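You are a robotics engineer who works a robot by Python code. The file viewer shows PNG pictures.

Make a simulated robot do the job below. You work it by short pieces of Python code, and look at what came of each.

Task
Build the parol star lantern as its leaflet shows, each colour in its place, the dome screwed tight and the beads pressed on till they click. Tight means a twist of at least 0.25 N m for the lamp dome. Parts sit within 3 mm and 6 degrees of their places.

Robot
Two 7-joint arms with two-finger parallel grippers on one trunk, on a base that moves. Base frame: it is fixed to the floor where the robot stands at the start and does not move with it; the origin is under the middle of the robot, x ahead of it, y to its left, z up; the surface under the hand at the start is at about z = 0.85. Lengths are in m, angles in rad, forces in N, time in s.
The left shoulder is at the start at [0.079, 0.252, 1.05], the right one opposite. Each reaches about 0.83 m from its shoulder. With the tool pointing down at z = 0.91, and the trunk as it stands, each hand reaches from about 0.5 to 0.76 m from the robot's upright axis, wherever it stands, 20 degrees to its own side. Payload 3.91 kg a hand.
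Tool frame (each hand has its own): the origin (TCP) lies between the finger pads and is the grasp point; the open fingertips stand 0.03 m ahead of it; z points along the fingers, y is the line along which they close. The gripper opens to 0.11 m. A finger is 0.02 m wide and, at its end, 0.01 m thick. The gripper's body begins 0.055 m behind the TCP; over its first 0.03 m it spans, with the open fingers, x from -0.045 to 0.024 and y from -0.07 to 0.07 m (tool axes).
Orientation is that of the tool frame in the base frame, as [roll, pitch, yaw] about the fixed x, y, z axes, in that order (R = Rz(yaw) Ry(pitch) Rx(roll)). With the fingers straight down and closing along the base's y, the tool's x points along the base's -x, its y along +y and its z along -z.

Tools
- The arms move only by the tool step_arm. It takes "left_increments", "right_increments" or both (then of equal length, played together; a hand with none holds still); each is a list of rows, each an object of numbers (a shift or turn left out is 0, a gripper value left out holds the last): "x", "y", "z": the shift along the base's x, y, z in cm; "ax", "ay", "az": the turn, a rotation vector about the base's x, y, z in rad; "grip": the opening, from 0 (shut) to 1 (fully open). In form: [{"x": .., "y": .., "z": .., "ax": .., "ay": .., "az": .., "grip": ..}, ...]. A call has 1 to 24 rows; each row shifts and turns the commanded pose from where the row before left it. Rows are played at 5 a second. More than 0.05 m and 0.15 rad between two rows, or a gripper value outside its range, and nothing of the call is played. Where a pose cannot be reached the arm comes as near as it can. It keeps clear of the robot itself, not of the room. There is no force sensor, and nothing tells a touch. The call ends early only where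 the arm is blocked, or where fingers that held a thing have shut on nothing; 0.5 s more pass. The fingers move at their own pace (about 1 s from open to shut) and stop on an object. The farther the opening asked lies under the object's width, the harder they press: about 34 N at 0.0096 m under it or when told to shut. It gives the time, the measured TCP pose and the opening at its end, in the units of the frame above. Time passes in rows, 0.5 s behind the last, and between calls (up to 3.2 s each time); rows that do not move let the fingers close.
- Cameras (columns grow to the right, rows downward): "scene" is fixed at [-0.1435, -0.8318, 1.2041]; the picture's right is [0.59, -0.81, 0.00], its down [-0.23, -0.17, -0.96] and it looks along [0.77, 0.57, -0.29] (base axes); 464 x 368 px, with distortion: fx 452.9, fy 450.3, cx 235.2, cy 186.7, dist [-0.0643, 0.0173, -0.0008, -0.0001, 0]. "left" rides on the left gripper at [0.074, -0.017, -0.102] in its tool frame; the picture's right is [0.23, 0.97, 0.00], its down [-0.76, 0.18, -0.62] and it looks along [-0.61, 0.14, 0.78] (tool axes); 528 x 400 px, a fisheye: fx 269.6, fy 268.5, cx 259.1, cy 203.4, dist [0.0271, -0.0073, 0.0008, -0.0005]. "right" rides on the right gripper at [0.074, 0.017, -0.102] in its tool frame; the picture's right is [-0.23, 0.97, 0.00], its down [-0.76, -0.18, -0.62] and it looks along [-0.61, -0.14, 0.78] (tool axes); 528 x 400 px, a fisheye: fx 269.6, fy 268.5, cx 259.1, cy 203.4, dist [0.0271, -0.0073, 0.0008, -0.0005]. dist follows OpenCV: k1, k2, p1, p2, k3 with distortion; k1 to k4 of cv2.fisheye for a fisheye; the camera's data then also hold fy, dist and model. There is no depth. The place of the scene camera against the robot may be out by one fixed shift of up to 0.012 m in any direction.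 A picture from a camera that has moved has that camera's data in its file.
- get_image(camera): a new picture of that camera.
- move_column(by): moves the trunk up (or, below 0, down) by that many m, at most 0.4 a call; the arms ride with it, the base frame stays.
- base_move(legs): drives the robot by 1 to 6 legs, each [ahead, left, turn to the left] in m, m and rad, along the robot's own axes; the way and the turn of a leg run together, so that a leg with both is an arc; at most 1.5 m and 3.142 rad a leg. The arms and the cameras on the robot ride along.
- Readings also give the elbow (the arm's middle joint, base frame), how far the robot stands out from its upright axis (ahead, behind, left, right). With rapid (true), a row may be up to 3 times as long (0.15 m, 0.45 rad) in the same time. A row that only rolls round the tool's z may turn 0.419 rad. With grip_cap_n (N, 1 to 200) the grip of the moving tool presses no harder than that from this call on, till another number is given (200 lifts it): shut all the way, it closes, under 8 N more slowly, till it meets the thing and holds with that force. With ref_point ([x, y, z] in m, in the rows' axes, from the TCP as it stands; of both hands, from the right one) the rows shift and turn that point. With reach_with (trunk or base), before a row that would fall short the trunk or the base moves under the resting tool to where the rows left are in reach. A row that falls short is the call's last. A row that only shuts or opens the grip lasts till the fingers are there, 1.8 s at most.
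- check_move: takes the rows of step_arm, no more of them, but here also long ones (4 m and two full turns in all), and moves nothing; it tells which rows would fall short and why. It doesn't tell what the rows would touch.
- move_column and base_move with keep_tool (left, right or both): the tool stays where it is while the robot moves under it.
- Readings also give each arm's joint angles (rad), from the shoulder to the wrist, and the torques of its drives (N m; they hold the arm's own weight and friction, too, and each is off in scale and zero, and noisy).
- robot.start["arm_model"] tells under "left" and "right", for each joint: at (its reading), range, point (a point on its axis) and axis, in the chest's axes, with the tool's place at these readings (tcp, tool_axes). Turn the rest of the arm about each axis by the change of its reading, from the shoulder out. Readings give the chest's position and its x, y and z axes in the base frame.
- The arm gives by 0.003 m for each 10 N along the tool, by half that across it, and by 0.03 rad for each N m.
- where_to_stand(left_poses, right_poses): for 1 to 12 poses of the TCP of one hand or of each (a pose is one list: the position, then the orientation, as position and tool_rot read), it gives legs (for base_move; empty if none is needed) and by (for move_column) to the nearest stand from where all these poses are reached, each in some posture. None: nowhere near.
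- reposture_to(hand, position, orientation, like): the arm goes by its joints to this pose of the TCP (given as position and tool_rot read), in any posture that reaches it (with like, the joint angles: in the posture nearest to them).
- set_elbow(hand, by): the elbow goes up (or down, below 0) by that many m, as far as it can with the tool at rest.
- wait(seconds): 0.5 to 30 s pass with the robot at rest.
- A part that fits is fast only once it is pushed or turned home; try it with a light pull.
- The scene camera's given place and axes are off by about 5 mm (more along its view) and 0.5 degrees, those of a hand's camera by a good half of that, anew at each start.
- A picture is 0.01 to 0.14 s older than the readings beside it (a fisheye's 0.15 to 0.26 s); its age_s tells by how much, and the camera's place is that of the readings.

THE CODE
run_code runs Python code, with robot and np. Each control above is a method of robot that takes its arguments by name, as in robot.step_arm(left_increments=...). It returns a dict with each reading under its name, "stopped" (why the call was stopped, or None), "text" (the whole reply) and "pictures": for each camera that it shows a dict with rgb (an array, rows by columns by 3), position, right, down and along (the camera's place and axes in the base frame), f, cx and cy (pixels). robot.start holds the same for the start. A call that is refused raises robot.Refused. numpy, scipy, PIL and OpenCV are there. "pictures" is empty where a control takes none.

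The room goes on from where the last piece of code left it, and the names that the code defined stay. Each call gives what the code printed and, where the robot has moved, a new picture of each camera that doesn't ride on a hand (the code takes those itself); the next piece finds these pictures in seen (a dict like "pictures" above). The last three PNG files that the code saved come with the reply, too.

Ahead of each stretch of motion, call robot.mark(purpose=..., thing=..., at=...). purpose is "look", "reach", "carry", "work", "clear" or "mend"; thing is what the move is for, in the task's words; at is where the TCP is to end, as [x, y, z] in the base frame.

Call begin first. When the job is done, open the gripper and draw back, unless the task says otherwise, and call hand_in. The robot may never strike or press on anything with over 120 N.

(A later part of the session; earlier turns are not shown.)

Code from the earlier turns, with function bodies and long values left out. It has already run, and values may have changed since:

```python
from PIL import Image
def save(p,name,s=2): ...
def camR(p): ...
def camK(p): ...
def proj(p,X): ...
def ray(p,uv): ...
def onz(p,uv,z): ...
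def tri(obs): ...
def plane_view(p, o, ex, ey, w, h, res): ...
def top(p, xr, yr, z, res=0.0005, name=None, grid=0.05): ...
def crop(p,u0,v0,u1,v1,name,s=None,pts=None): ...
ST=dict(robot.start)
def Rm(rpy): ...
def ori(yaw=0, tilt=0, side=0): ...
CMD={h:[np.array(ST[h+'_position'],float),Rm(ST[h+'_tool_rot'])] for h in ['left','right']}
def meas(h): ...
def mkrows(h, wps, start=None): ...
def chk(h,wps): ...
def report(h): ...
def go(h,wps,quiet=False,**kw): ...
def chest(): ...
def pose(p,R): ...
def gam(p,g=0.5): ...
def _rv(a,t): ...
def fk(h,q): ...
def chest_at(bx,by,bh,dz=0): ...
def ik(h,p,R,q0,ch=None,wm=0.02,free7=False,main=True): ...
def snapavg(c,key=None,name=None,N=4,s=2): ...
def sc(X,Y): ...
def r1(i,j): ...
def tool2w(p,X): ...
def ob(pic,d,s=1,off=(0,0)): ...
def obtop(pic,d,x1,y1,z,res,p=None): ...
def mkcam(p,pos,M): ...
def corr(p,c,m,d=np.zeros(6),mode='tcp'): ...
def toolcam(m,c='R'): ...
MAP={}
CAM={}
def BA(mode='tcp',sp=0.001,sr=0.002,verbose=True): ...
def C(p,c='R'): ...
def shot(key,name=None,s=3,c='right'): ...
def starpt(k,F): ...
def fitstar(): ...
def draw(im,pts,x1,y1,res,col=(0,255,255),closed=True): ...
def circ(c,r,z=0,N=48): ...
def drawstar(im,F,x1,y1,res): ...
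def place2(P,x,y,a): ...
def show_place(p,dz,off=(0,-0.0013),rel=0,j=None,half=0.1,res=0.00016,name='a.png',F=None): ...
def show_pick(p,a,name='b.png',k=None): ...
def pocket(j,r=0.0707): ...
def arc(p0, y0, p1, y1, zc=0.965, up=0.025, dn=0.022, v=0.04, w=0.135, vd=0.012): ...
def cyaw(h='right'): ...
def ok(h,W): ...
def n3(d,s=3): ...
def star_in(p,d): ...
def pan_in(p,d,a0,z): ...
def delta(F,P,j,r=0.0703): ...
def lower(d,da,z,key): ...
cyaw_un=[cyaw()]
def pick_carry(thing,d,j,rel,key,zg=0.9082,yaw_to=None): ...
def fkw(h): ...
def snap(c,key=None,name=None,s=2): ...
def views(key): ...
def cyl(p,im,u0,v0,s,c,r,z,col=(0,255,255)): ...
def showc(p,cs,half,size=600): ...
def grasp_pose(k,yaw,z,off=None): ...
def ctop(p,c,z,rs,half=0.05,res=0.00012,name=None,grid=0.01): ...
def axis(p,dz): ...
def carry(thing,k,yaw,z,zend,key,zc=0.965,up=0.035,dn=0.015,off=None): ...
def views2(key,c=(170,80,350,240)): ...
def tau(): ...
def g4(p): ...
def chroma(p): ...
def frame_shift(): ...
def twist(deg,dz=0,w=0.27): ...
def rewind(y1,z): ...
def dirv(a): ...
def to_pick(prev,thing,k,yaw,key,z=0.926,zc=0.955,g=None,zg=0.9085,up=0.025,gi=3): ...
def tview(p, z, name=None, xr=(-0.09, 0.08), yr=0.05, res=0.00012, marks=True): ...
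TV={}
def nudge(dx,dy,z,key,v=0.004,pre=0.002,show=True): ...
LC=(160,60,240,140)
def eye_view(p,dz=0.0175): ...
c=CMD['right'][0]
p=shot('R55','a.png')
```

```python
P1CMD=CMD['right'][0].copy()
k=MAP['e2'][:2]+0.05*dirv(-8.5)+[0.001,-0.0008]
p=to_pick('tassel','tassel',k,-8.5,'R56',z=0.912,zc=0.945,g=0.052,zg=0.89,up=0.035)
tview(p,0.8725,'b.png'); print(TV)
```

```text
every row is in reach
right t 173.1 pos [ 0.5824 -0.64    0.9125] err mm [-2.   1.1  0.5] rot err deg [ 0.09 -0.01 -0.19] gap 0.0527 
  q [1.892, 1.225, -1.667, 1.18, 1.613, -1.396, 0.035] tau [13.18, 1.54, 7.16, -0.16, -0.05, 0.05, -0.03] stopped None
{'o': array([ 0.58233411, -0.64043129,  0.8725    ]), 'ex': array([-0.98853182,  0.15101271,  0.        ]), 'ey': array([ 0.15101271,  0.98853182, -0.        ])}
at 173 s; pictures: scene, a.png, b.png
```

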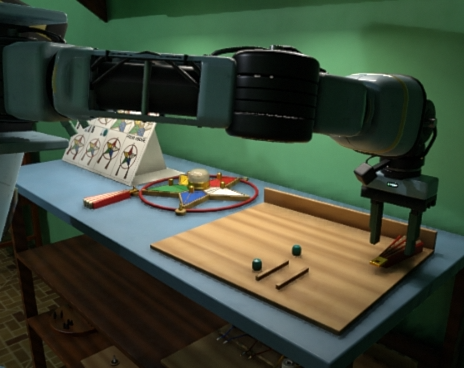

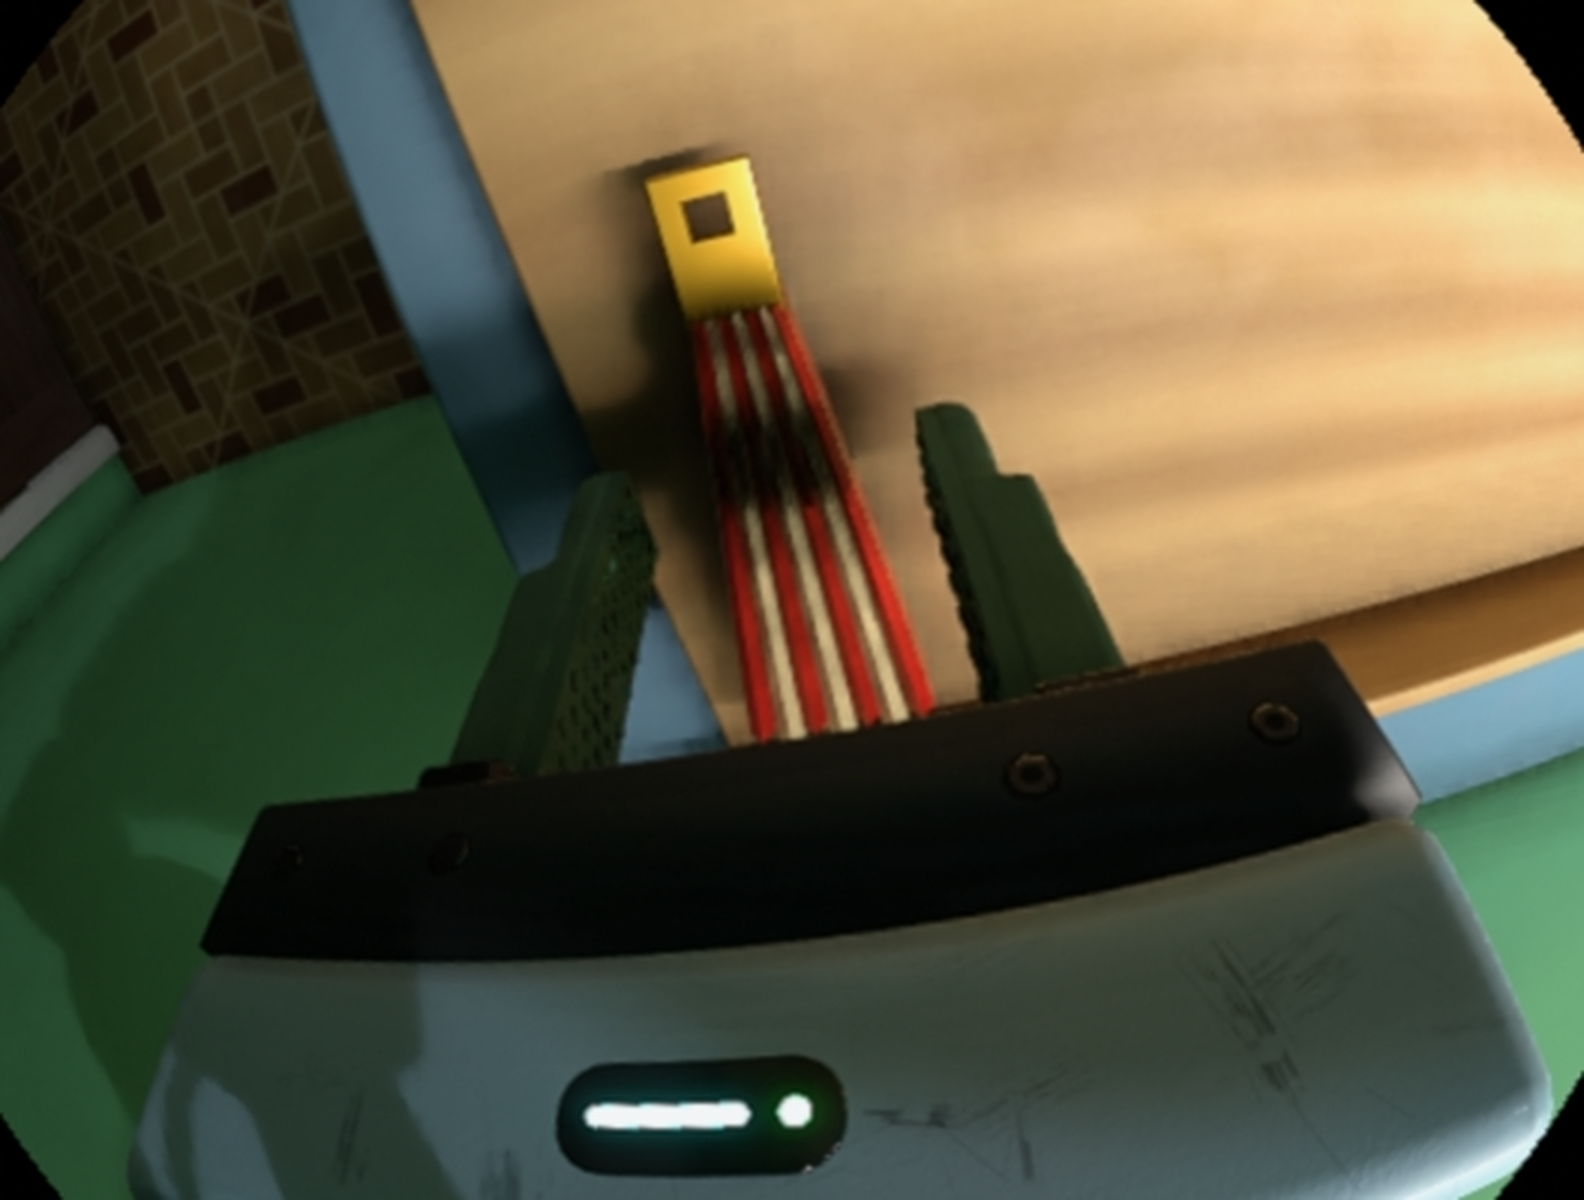

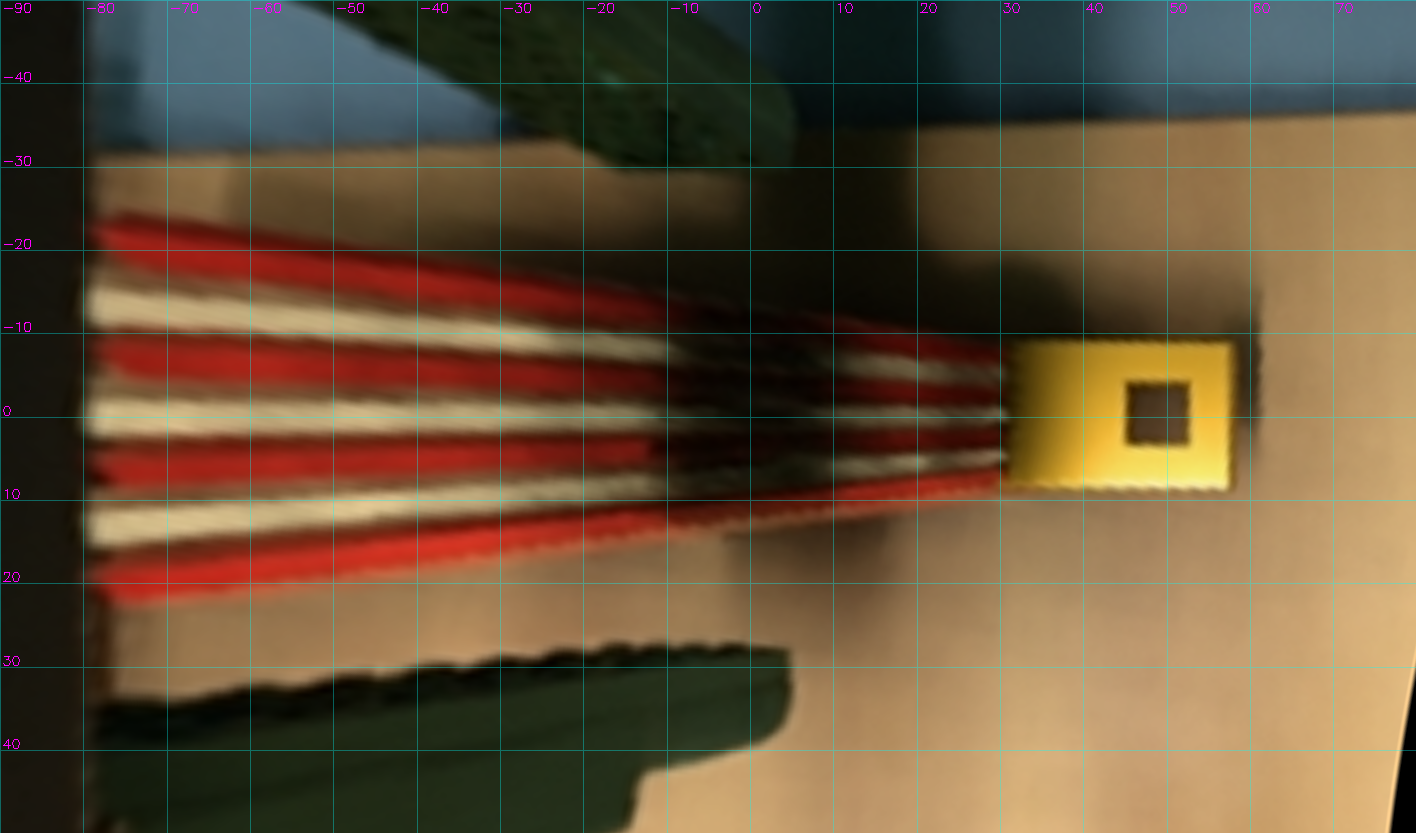

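```python
c=CMD['right'][0]
go('right',[dict(p=[c[0]+0.0003,c[1]-0.0002,0.890],v=0.008,g=0.044),dict(g=0,n=1)],grip_cap_n=22)
p=shot('R57'); im1=tview(p,p['tcp'][0][2]-0.0175,yr=0.03)
if 0.02<ST['right_finger_gap']<0.033:
    k=MAP['p2'][:2]+0.0495*dirv(170)+[0.001,0.0008]
    p=carry('tassel',k,170,0.900,0.88,'R58',zc=0.945,up=0.042,dn=0.022)
    if p:
        im2=tview(p,p['tcp'][0][2]-0.0175,yr=0.03); Image.fromarray(np.vstack([im1,im2])).save('b.png')
        tview(p,0.860,'c.png',xr=(0.025,0.075),yr=0.025,res=0.00006)
```

```text
right t 175.1 pos [ 0.5839 -0.64    0.8898] err mm [-0.8  1.3 -0.2] rot err deg [ 0.09 -0.01 -0.07] gap 0.0277 
  q [1.841, 1.206, -1.667, 1.152, 1.62, -1.347, 0.023] tau [13.02, 1.86, 6.96, -0.57, 0.05, -0.02, -0.04] stopped None
every row is in reach
right t 181.8 pos [ 0.505  -0.1739  0.9015] err mm [-1.   0.6  1.5] rot err deg [-0.18 -0.14 -0.43] gap 0.0274 
  q [1.911, 0.677, -1.759, 2.149, 1.396, -1.408, -1.539] tau [14.05, 0.2, 7.26, 1.14, -0.05, 0.05, -0.02] stopped None
at 182 s; pictures: scene, a.png, b.png, c.png
```

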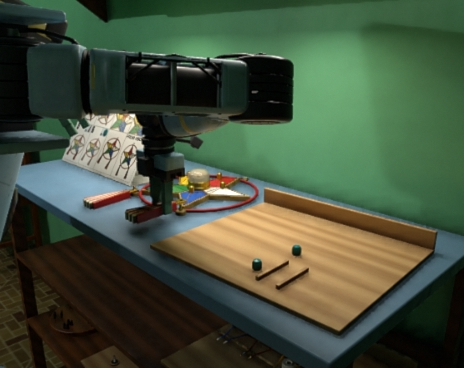

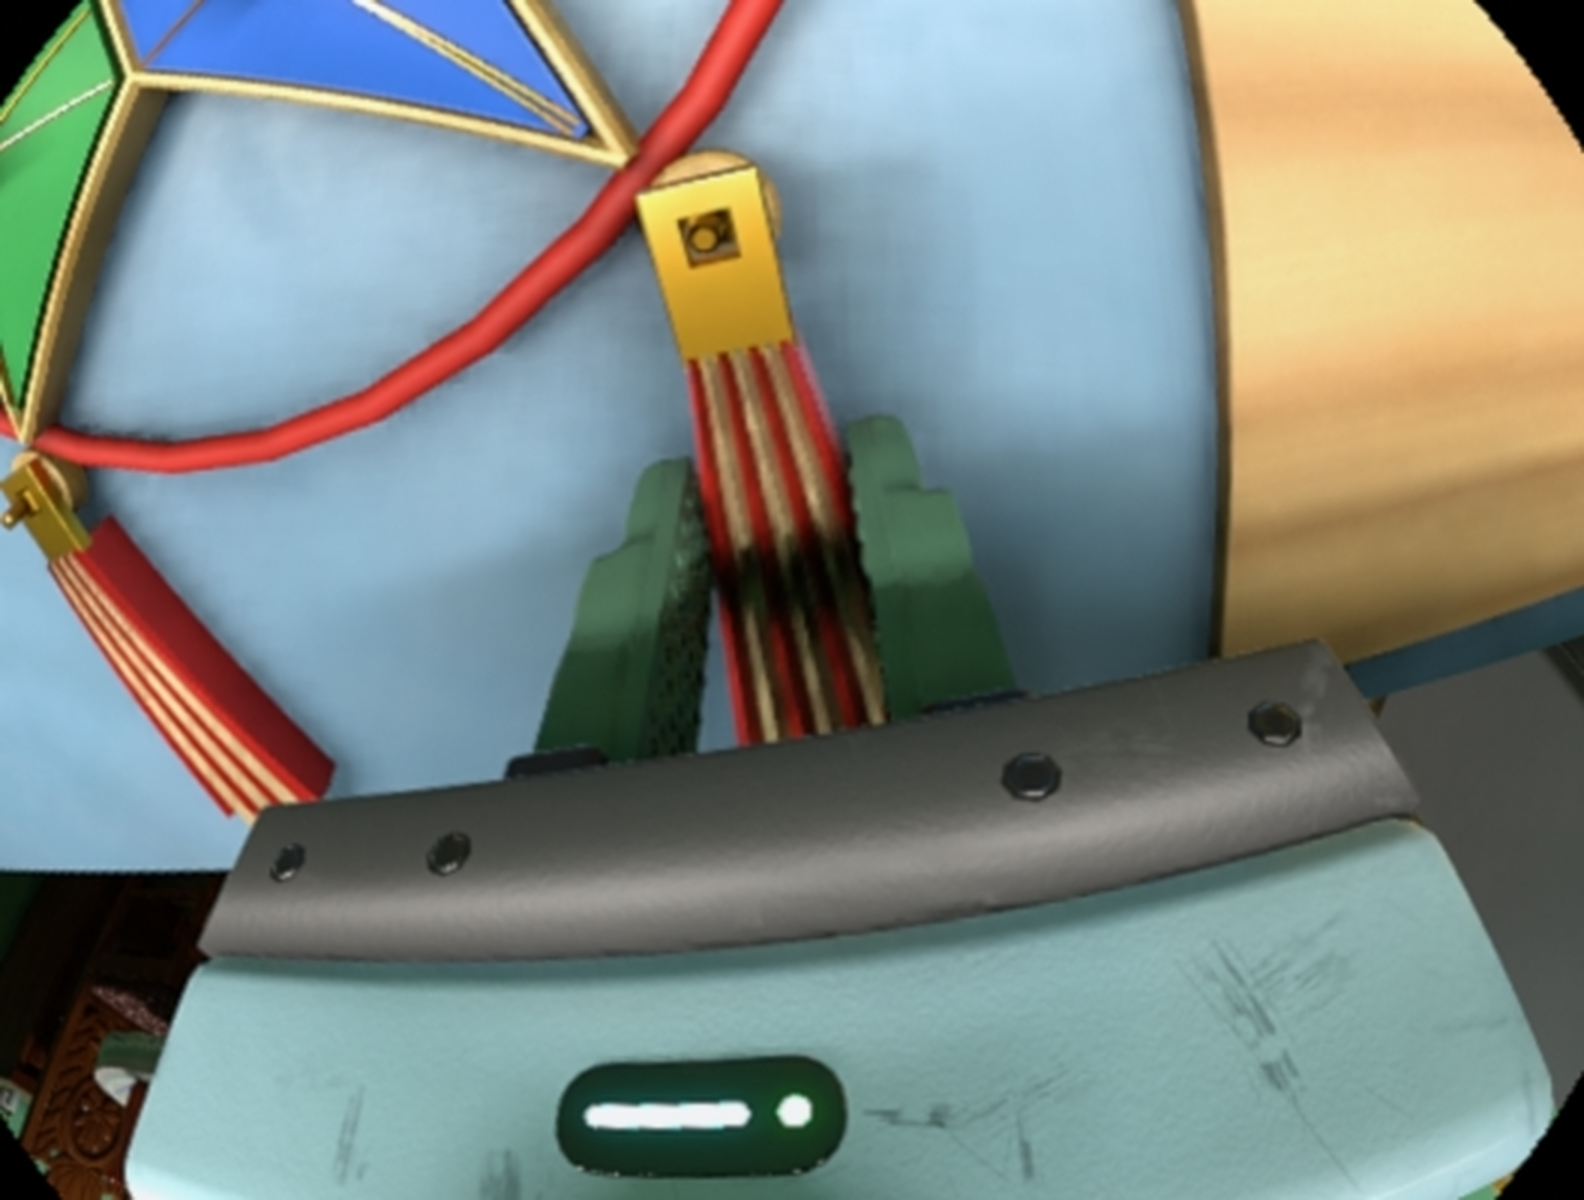

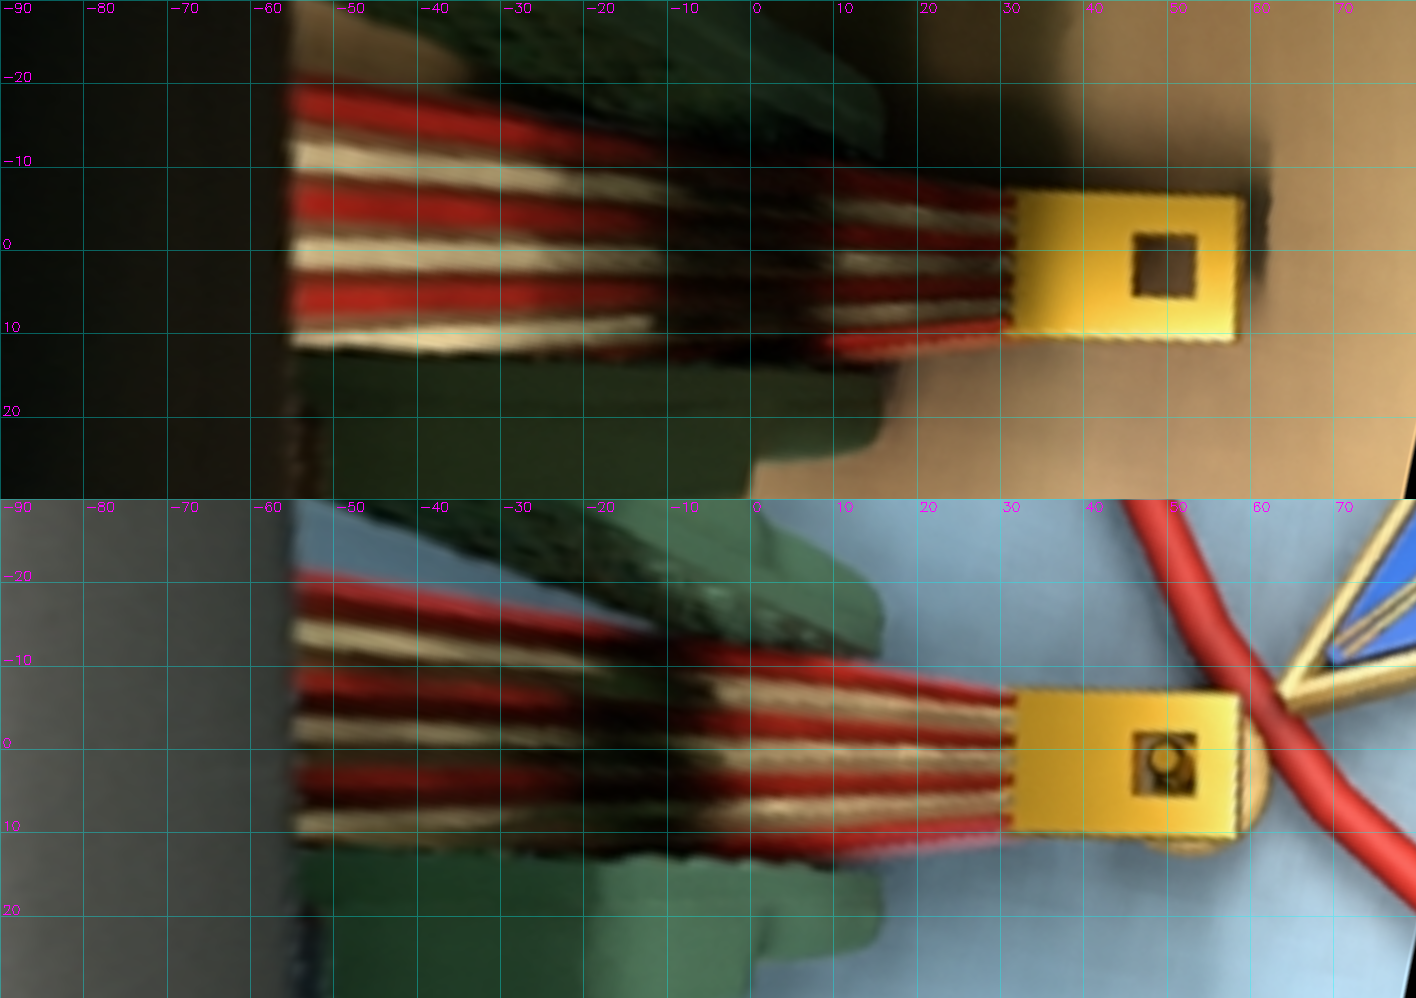

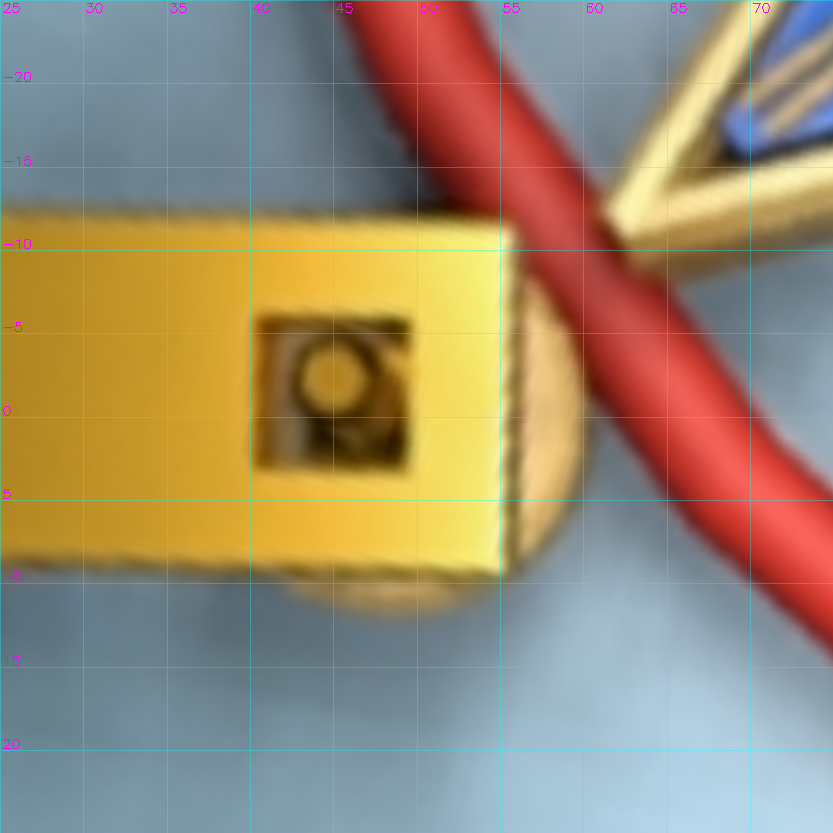

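```python
c=CMD['right'][0]; n_=c+(TV['ex']*-1.1+TV['ey']*-0.5)/1000
go('right',[dict(p=n_-[0,0,0.002],R=ori(171.3),n=1),dict(p=[n_[0],n_[1],0.886],v=0.004)]); cyaw_un[0]=171.3
p=shot('R59')
def eye_view(p,dz=0.0175):
    s=shot('S2',c='scene'); Image.fromarray(np.hstack([tview(p,p['tcp'][0][2]-dz,xr=(0.03,0.07),yr=0.02,res=0.00005)[:790],crop(s,120,170,200,250,None,s=10)[:790]])).save('c.png')
eye_view(p)
```

```text
right t 182.9 pos [ 0.5047 -0.1741  0.8869] err mm [-0.3 -0.3  0.9] rot err deg [-0.06 -0.16 -0.12] gap 0.0274 
  q [1.883, 0.672, -1.777, 2.14, 1.36, -1.391, -1.56] tau [14.55, -0.38, 7.3, 1.38, -0.05, 0.07, 0.0] stopped None
at 183 s; pictures: scene, c.png
```

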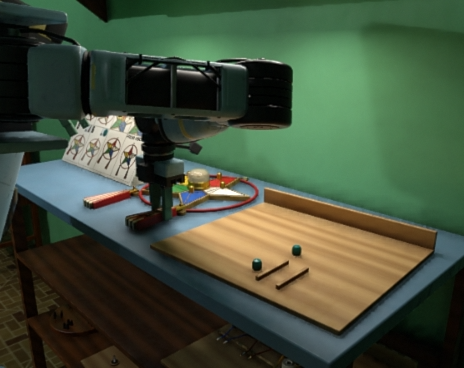

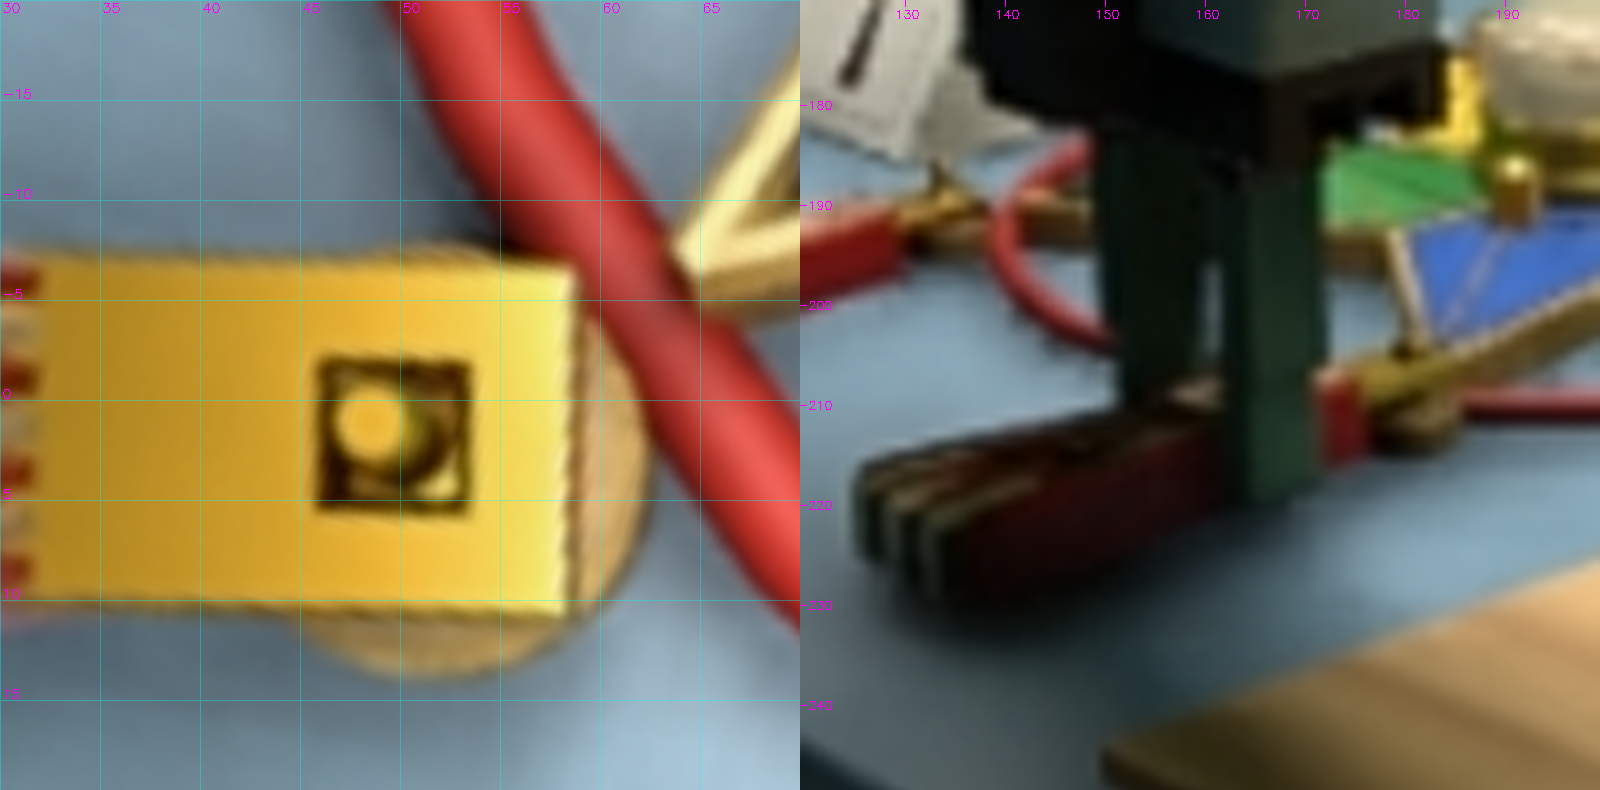

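```python
c=CMD['right'][0]
go('right',[dict(p=[c[0],c[1],0.8798],v=0.0022)])
p=shot('R60'); eye_view(p); Image.open('c.png').save('b.png')
if tau()[0]>12.3 and abs(tau()[5])<0.35:
    robot.mark(purpose='clear',thing='tassel',at=[c[0],c[1],0.915])
    go('right',[dict(g=0.044,n=1)])
    p=shot('R61','a.png'); eye_view(p)
```

```text
right t 183.7 pos [ 0.5033 -0.1742  0.8807] err mm [-1.7 -0.4  0.9] rot err deg [-0.08 -0.28 -0.12] gap 0.0274 
  q [1.874, 0.67, -1.782, 2.135, 1.349, -1.386, -1.562] tau [12.78, -0.77, 6.52, 1.12, -0.09, 0.13, -0.03] stopped None
right t 184.3 pos [ 0.504  -0.174   0.8799] err mm [-1.  -0.2  0.1] rot err deg [ 0.05 -0.3  -0.12] gap 0.0434 
  q [1.871, 0.67, -1.784, 2.133, 1.344, -1.382, -1.562] tau [13.89, -0.34, 6.82, 1.17, 0.02, 0.07, -0.01] stopped None
at 184 s; pictures: scene, b.png, a.png, c.png
```

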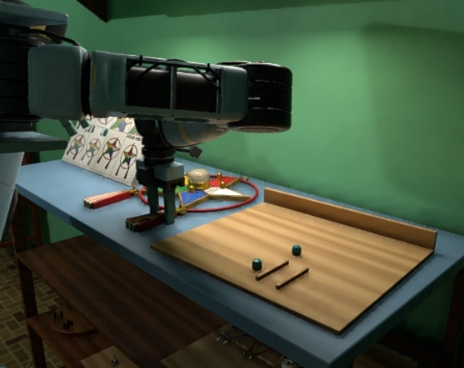

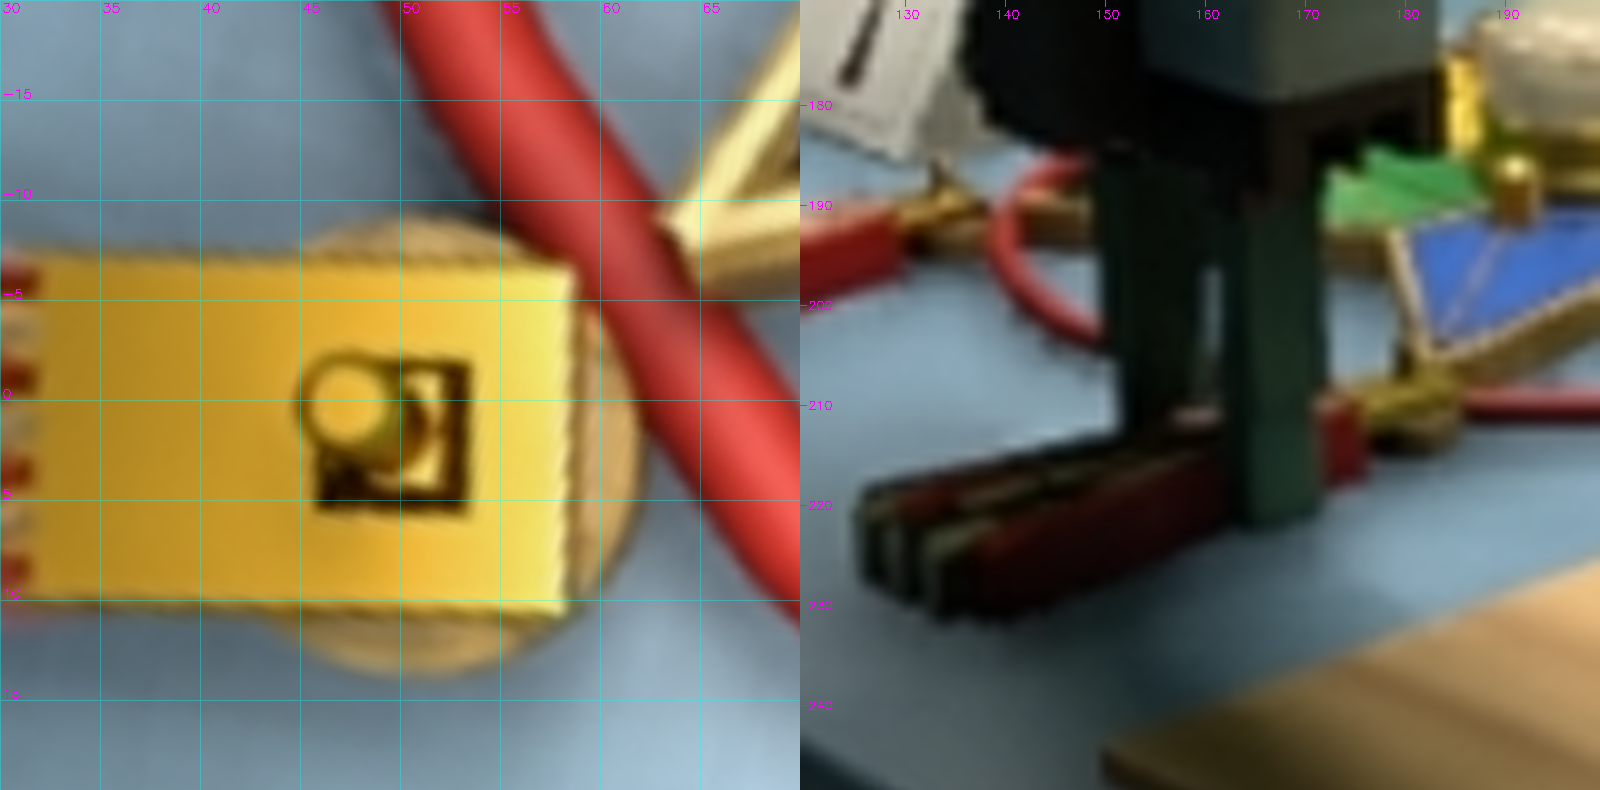

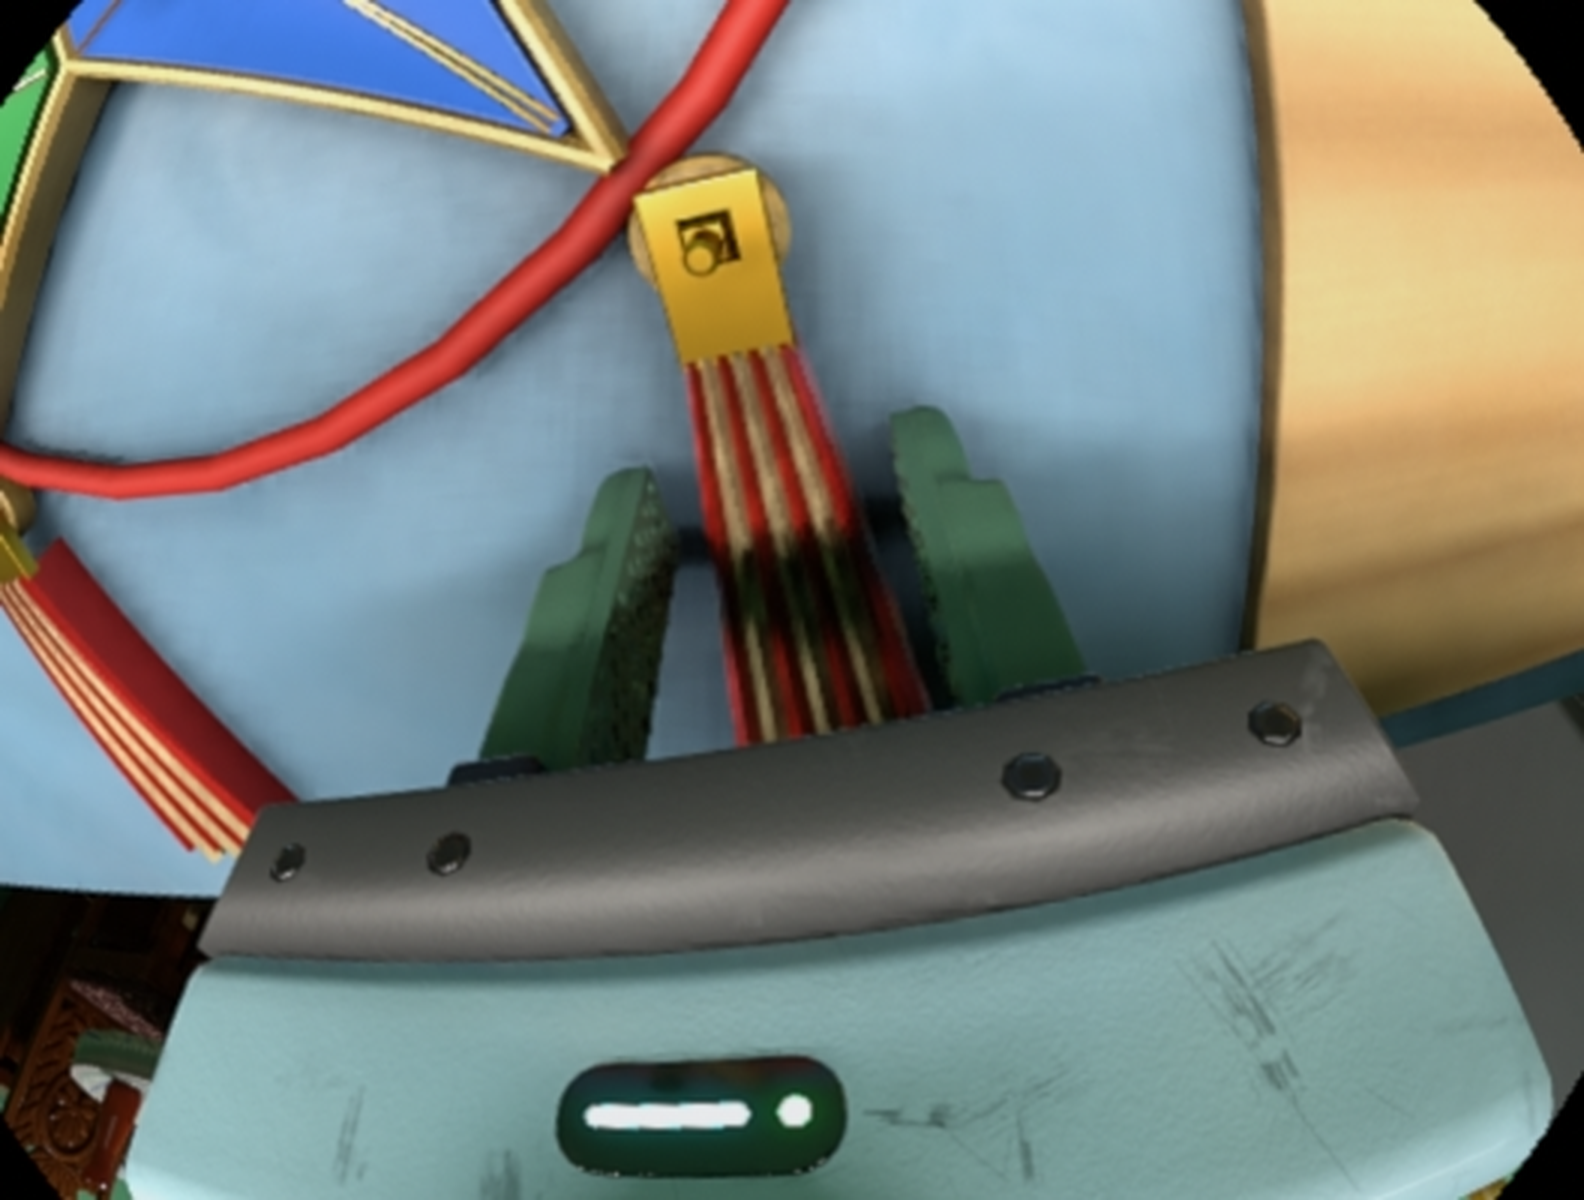

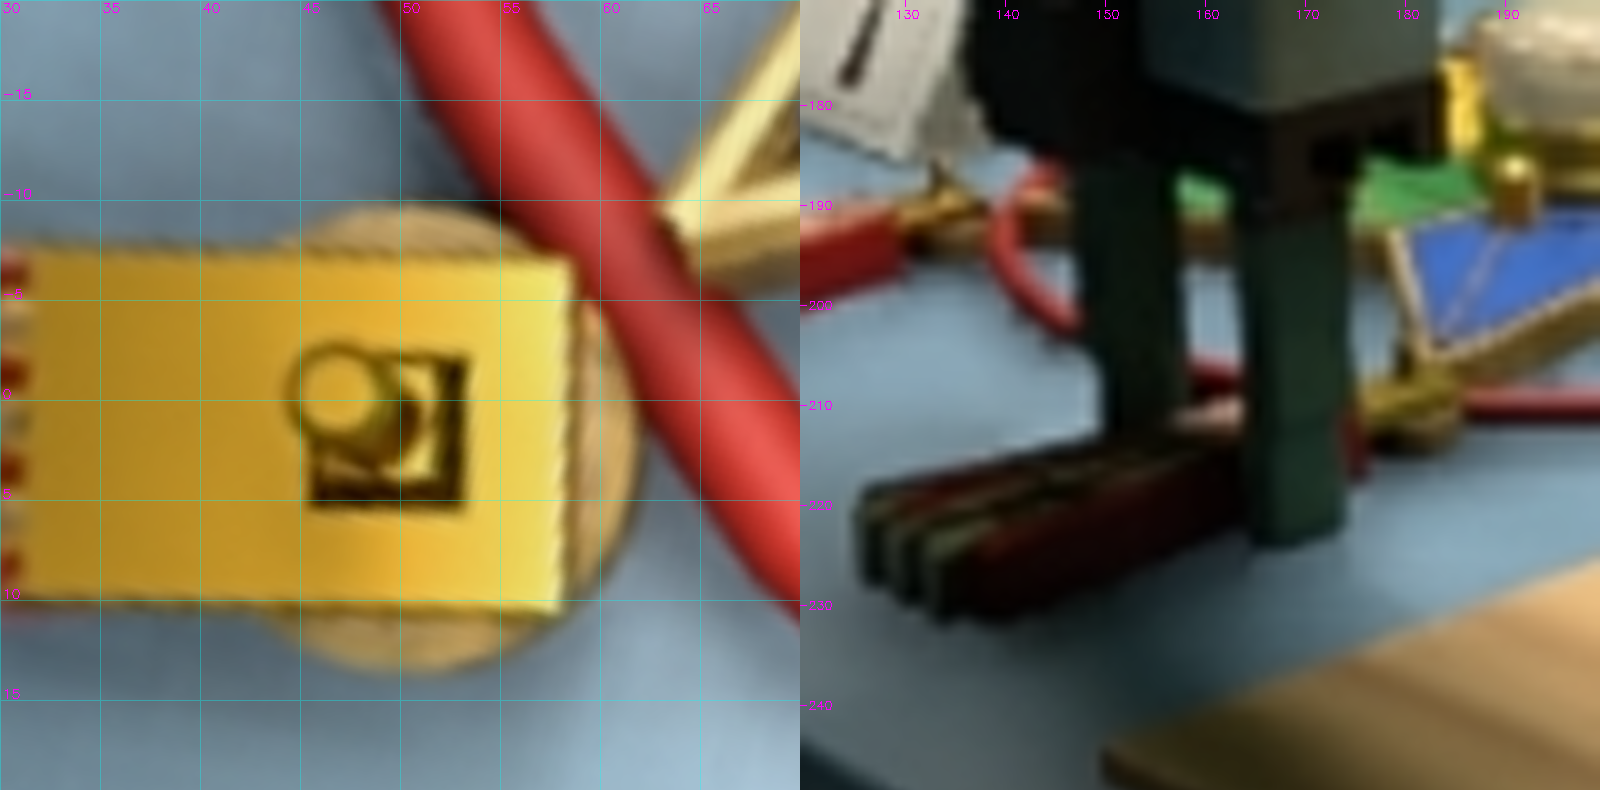

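```python
P2CMD=CMD['right'][0].copy()
k=MAP['b2'][:2]+[0.0012,-0.0006]
p=to_pick('tassel','bead',k,140,'R62',z=0.912,zc=0.94,g=0.034,zg=0.89,up=0.035)
def bview(p,zs,half=0.02,res=0.00007): return np.hstack([tview(p,z,xr=(-half,half),yr=half,res=res) for z in zs])
Image.fromarray(bview(p,[0.858,0.8645,0.872])).save('b.png')
b=MAP['b2']; cs=[(b,0.006,0.856),(b,0.008,0.860),(b,0.008,0.868),(b,0.0055,0.872)]; b1=MAP['b1']; cs1=[(b1,r_,z_) for _,r_,z_ in cs]
Image.fromarray(np.vstack([np.hstack([showc(CAM['S0'],cs1,10,500),showc(CAM['R34'],cs,22,500),showc(CAM['R28'],cs,22,500)]),np.hstack([showc(CAM['S0'],cs1[:1],10,500),showc(gam(CAM['R34']),cs[:1],22,500),showc(gam(CAM['R28']),cs[:1],22,500)])])).save('c.png')
```

```text
every row is in reach
right t 187.7 pos [ 0.5104 -0.4989  0.912 ] err mm [-1.2 -0.3  0. ] rot err deg [ 0.07  0.31 -0.05] gap 0.0345 
  q [1.96, 1.422, -1.752, 1.899, 1.506, -1.386, -2.028] tau [9.82, 0.52, 7.96, 0.51, -0.08, 0.04, 0.03] stopped None
at 188 s; pictures: scene, a.png, b.png, c.png
```

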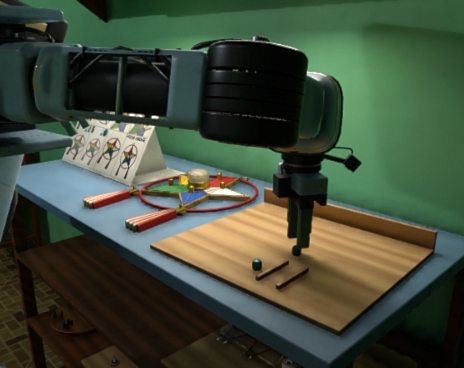

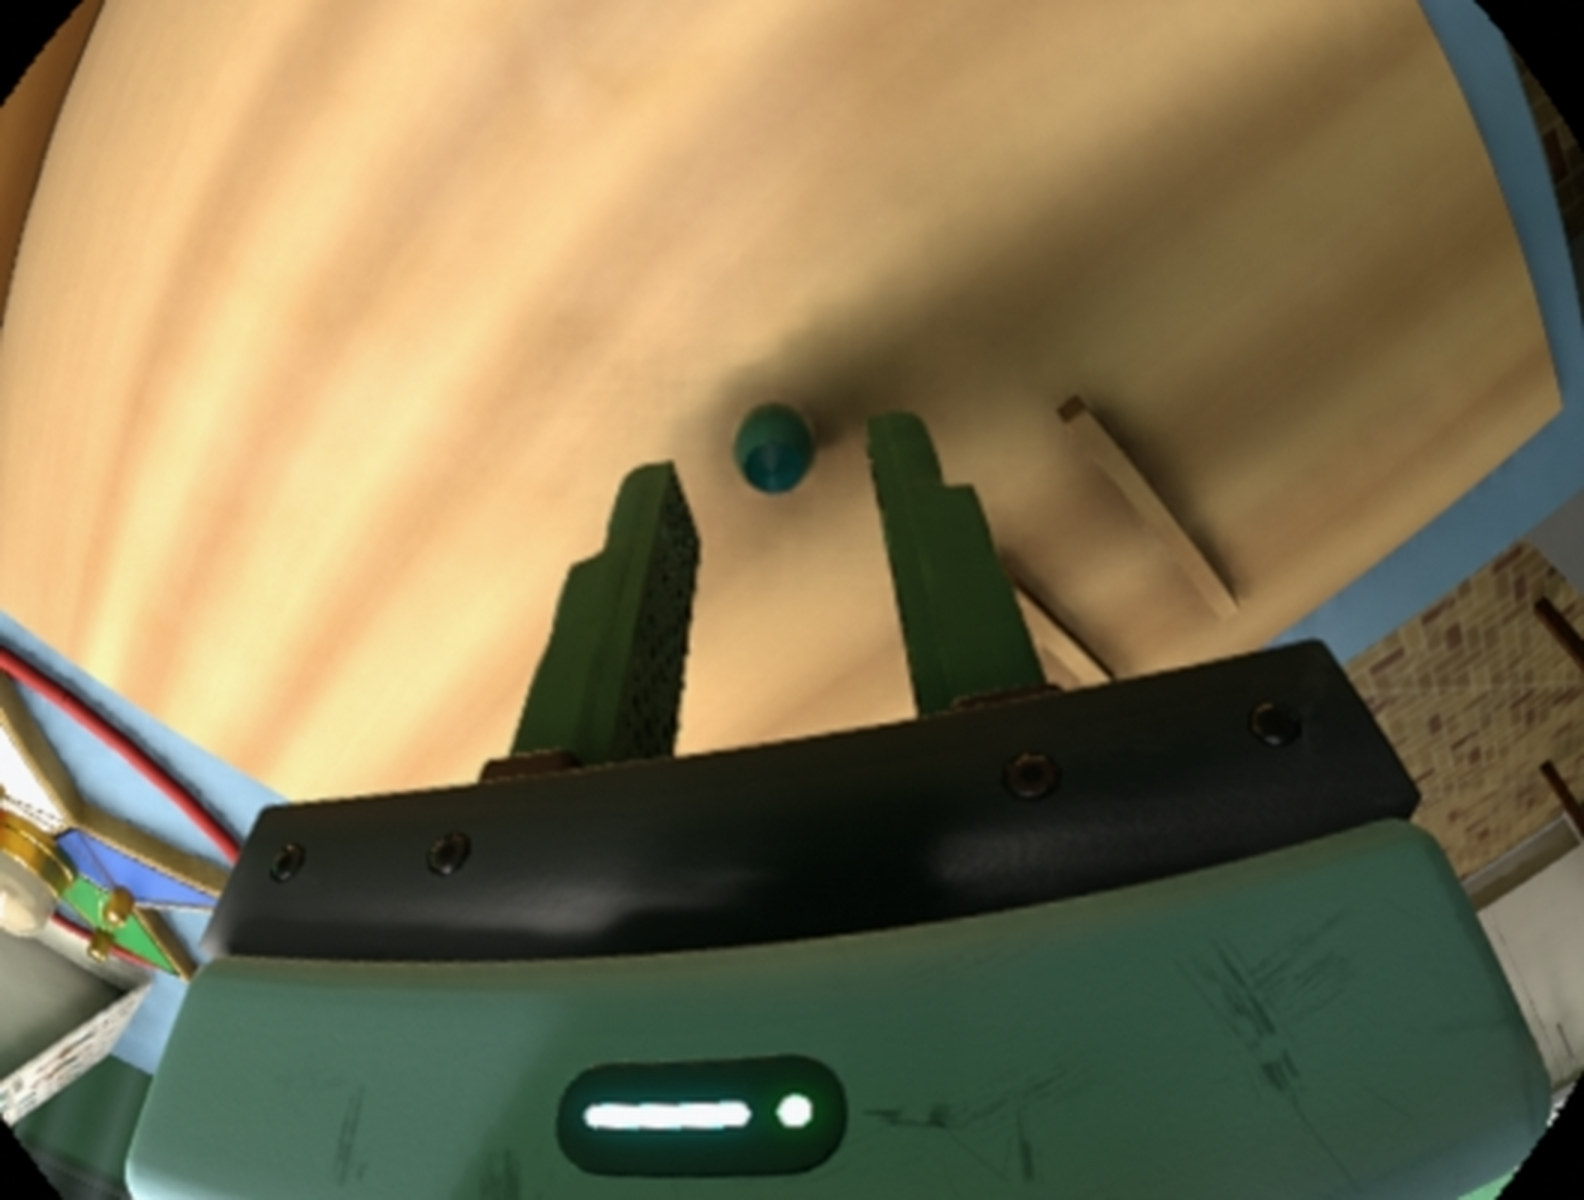

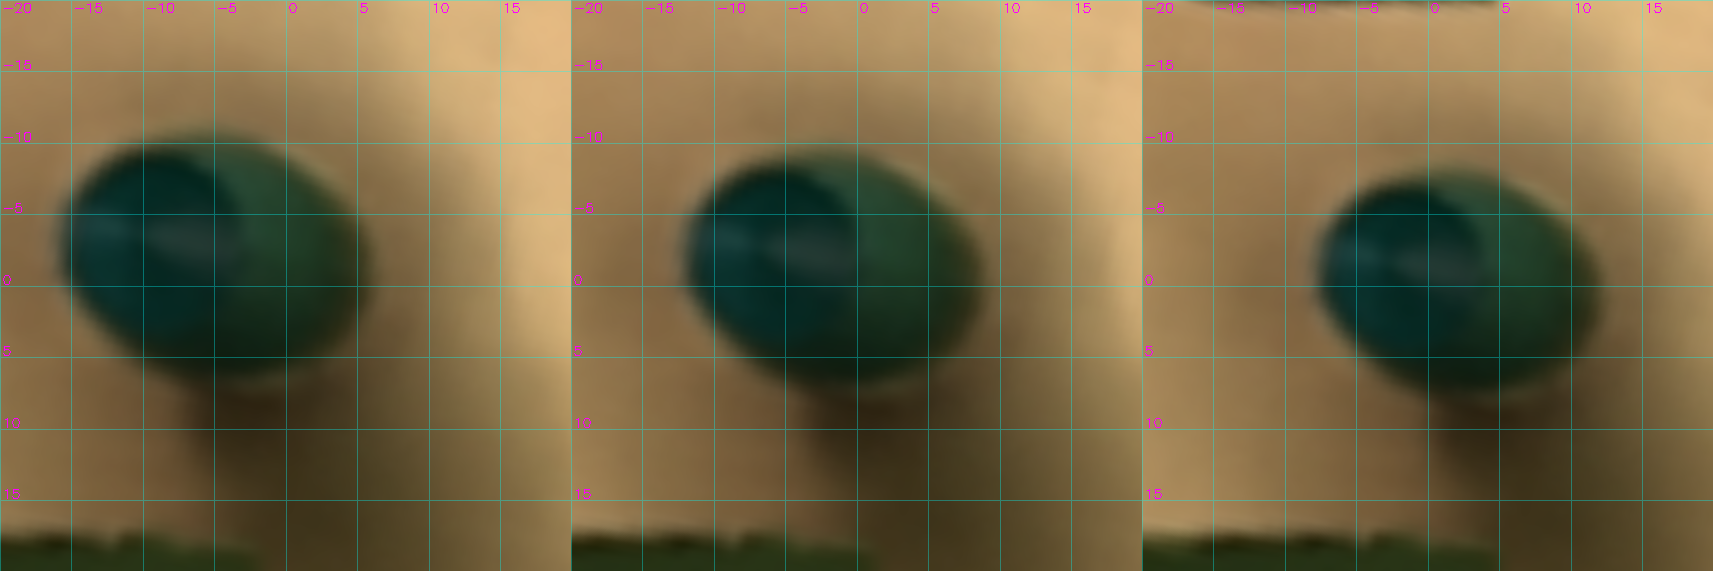

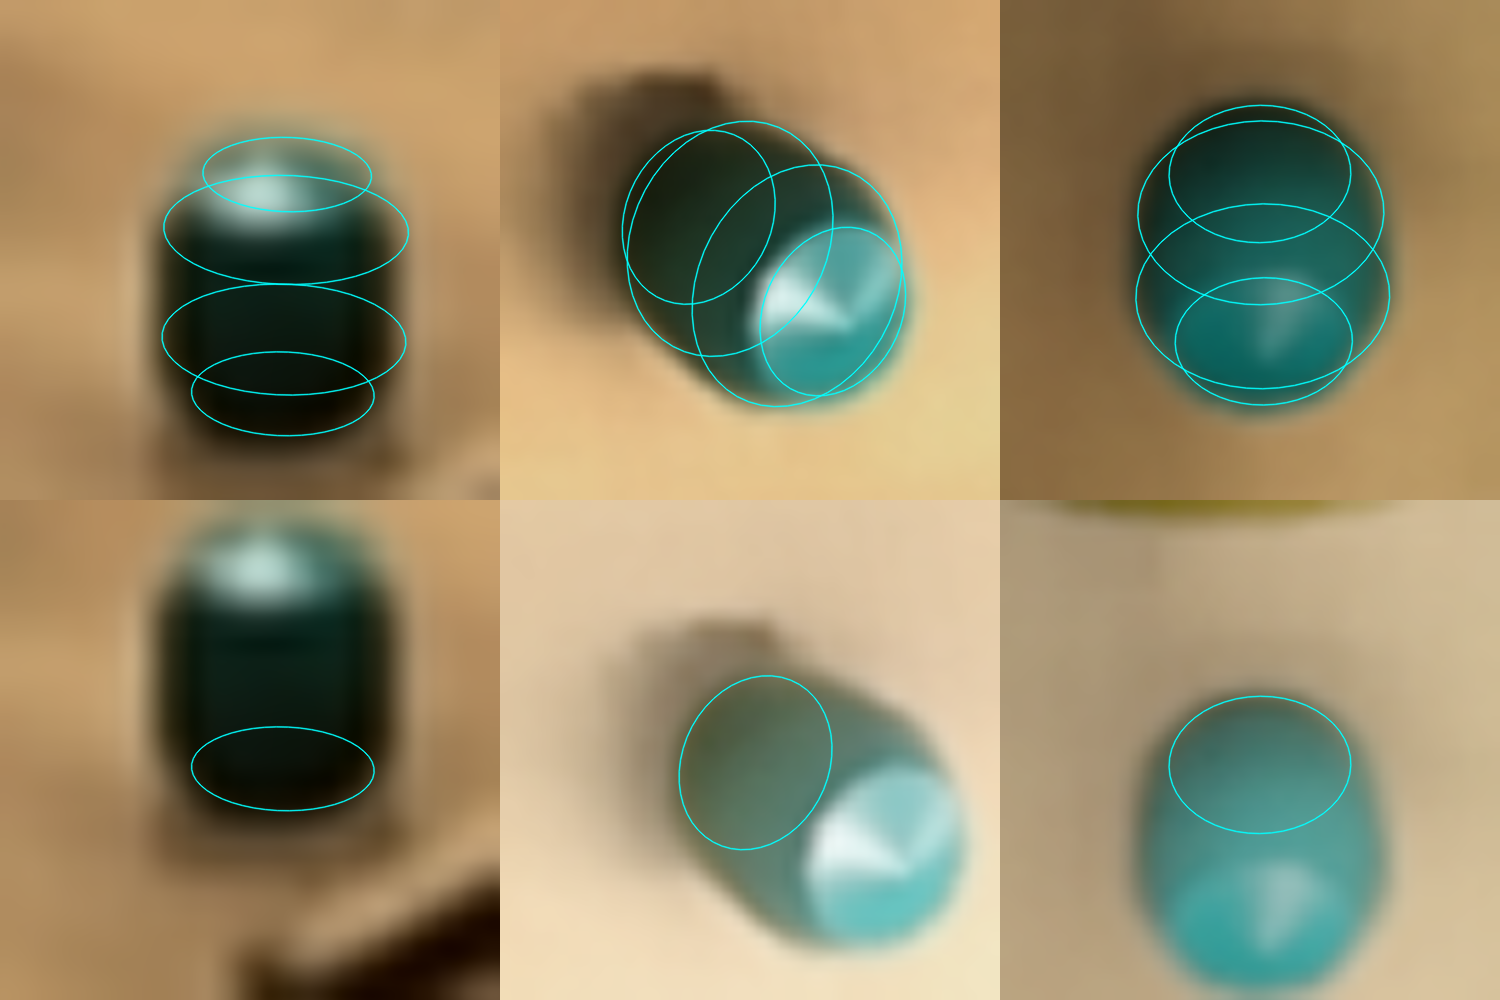

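```python
tview(p,0.8645)
c=CMD['right'][0]; n_=c+(TV['ex']*-1.6+TV['ey']*-1.3)/1000
go('right',[dict(p=[n_[0],n_[1],0.8893],v=0.008,g=0.026),dict(g=0,n=1)],grip_cap_n=200)
p=shot('R63'); t=p['tcp'][0][2]; im1=bview(p,[t-0.0338,t-0.025,t-0.017])
if 0.012<ST['right_finger_gap']<0.018:
    p=carry('bead',[0.5874,0.0065],120,0.912,0.8968,'R64',zc=0.94,up=0.03,dn=0.014)
    if p:
        t=p['tcp'][0][2]; Image.fromarray(np.vstack([im1,bview(p,[0.863,0.8735,t-0.025])])).save('b.png')
        l=shot('L2',c='left'); Image.fromarray(crop(l,160,90,240,170,None,s=10)[::-1,::-1]).save('c.png')
```

```text
right t 189.2 pos [ 0.5097 -0.4964  0.8903] err mm [-1.6  0.2  1. ] rot err deg [-0.02  0.39 -0.05] gap 0.0158 
  q [1.915, 1.405, -1.768, 1.887, 1.478, -1.33, -2.018] tau [9.45, 0.08, 8.06, 0.16, 0.09, 0.02, -0.08] stopped None
every row is in reach
right t 194.1 pos [0.5862 0.0076 0.9125] err mm [-0.8  1.4  0.5] rot err deg [-0.02  0.03 -0.05] gap 0.0157 
  q [1.897, 0.089, -1.682, 1.531, 1.496, -1.45, -0.712] tau [17.54, -0.3, 7.97, 0.66, -0.05, 0.11, -0.02] stopped None
at 194 s; pictures: scene, a.png, b.png, c.png
```

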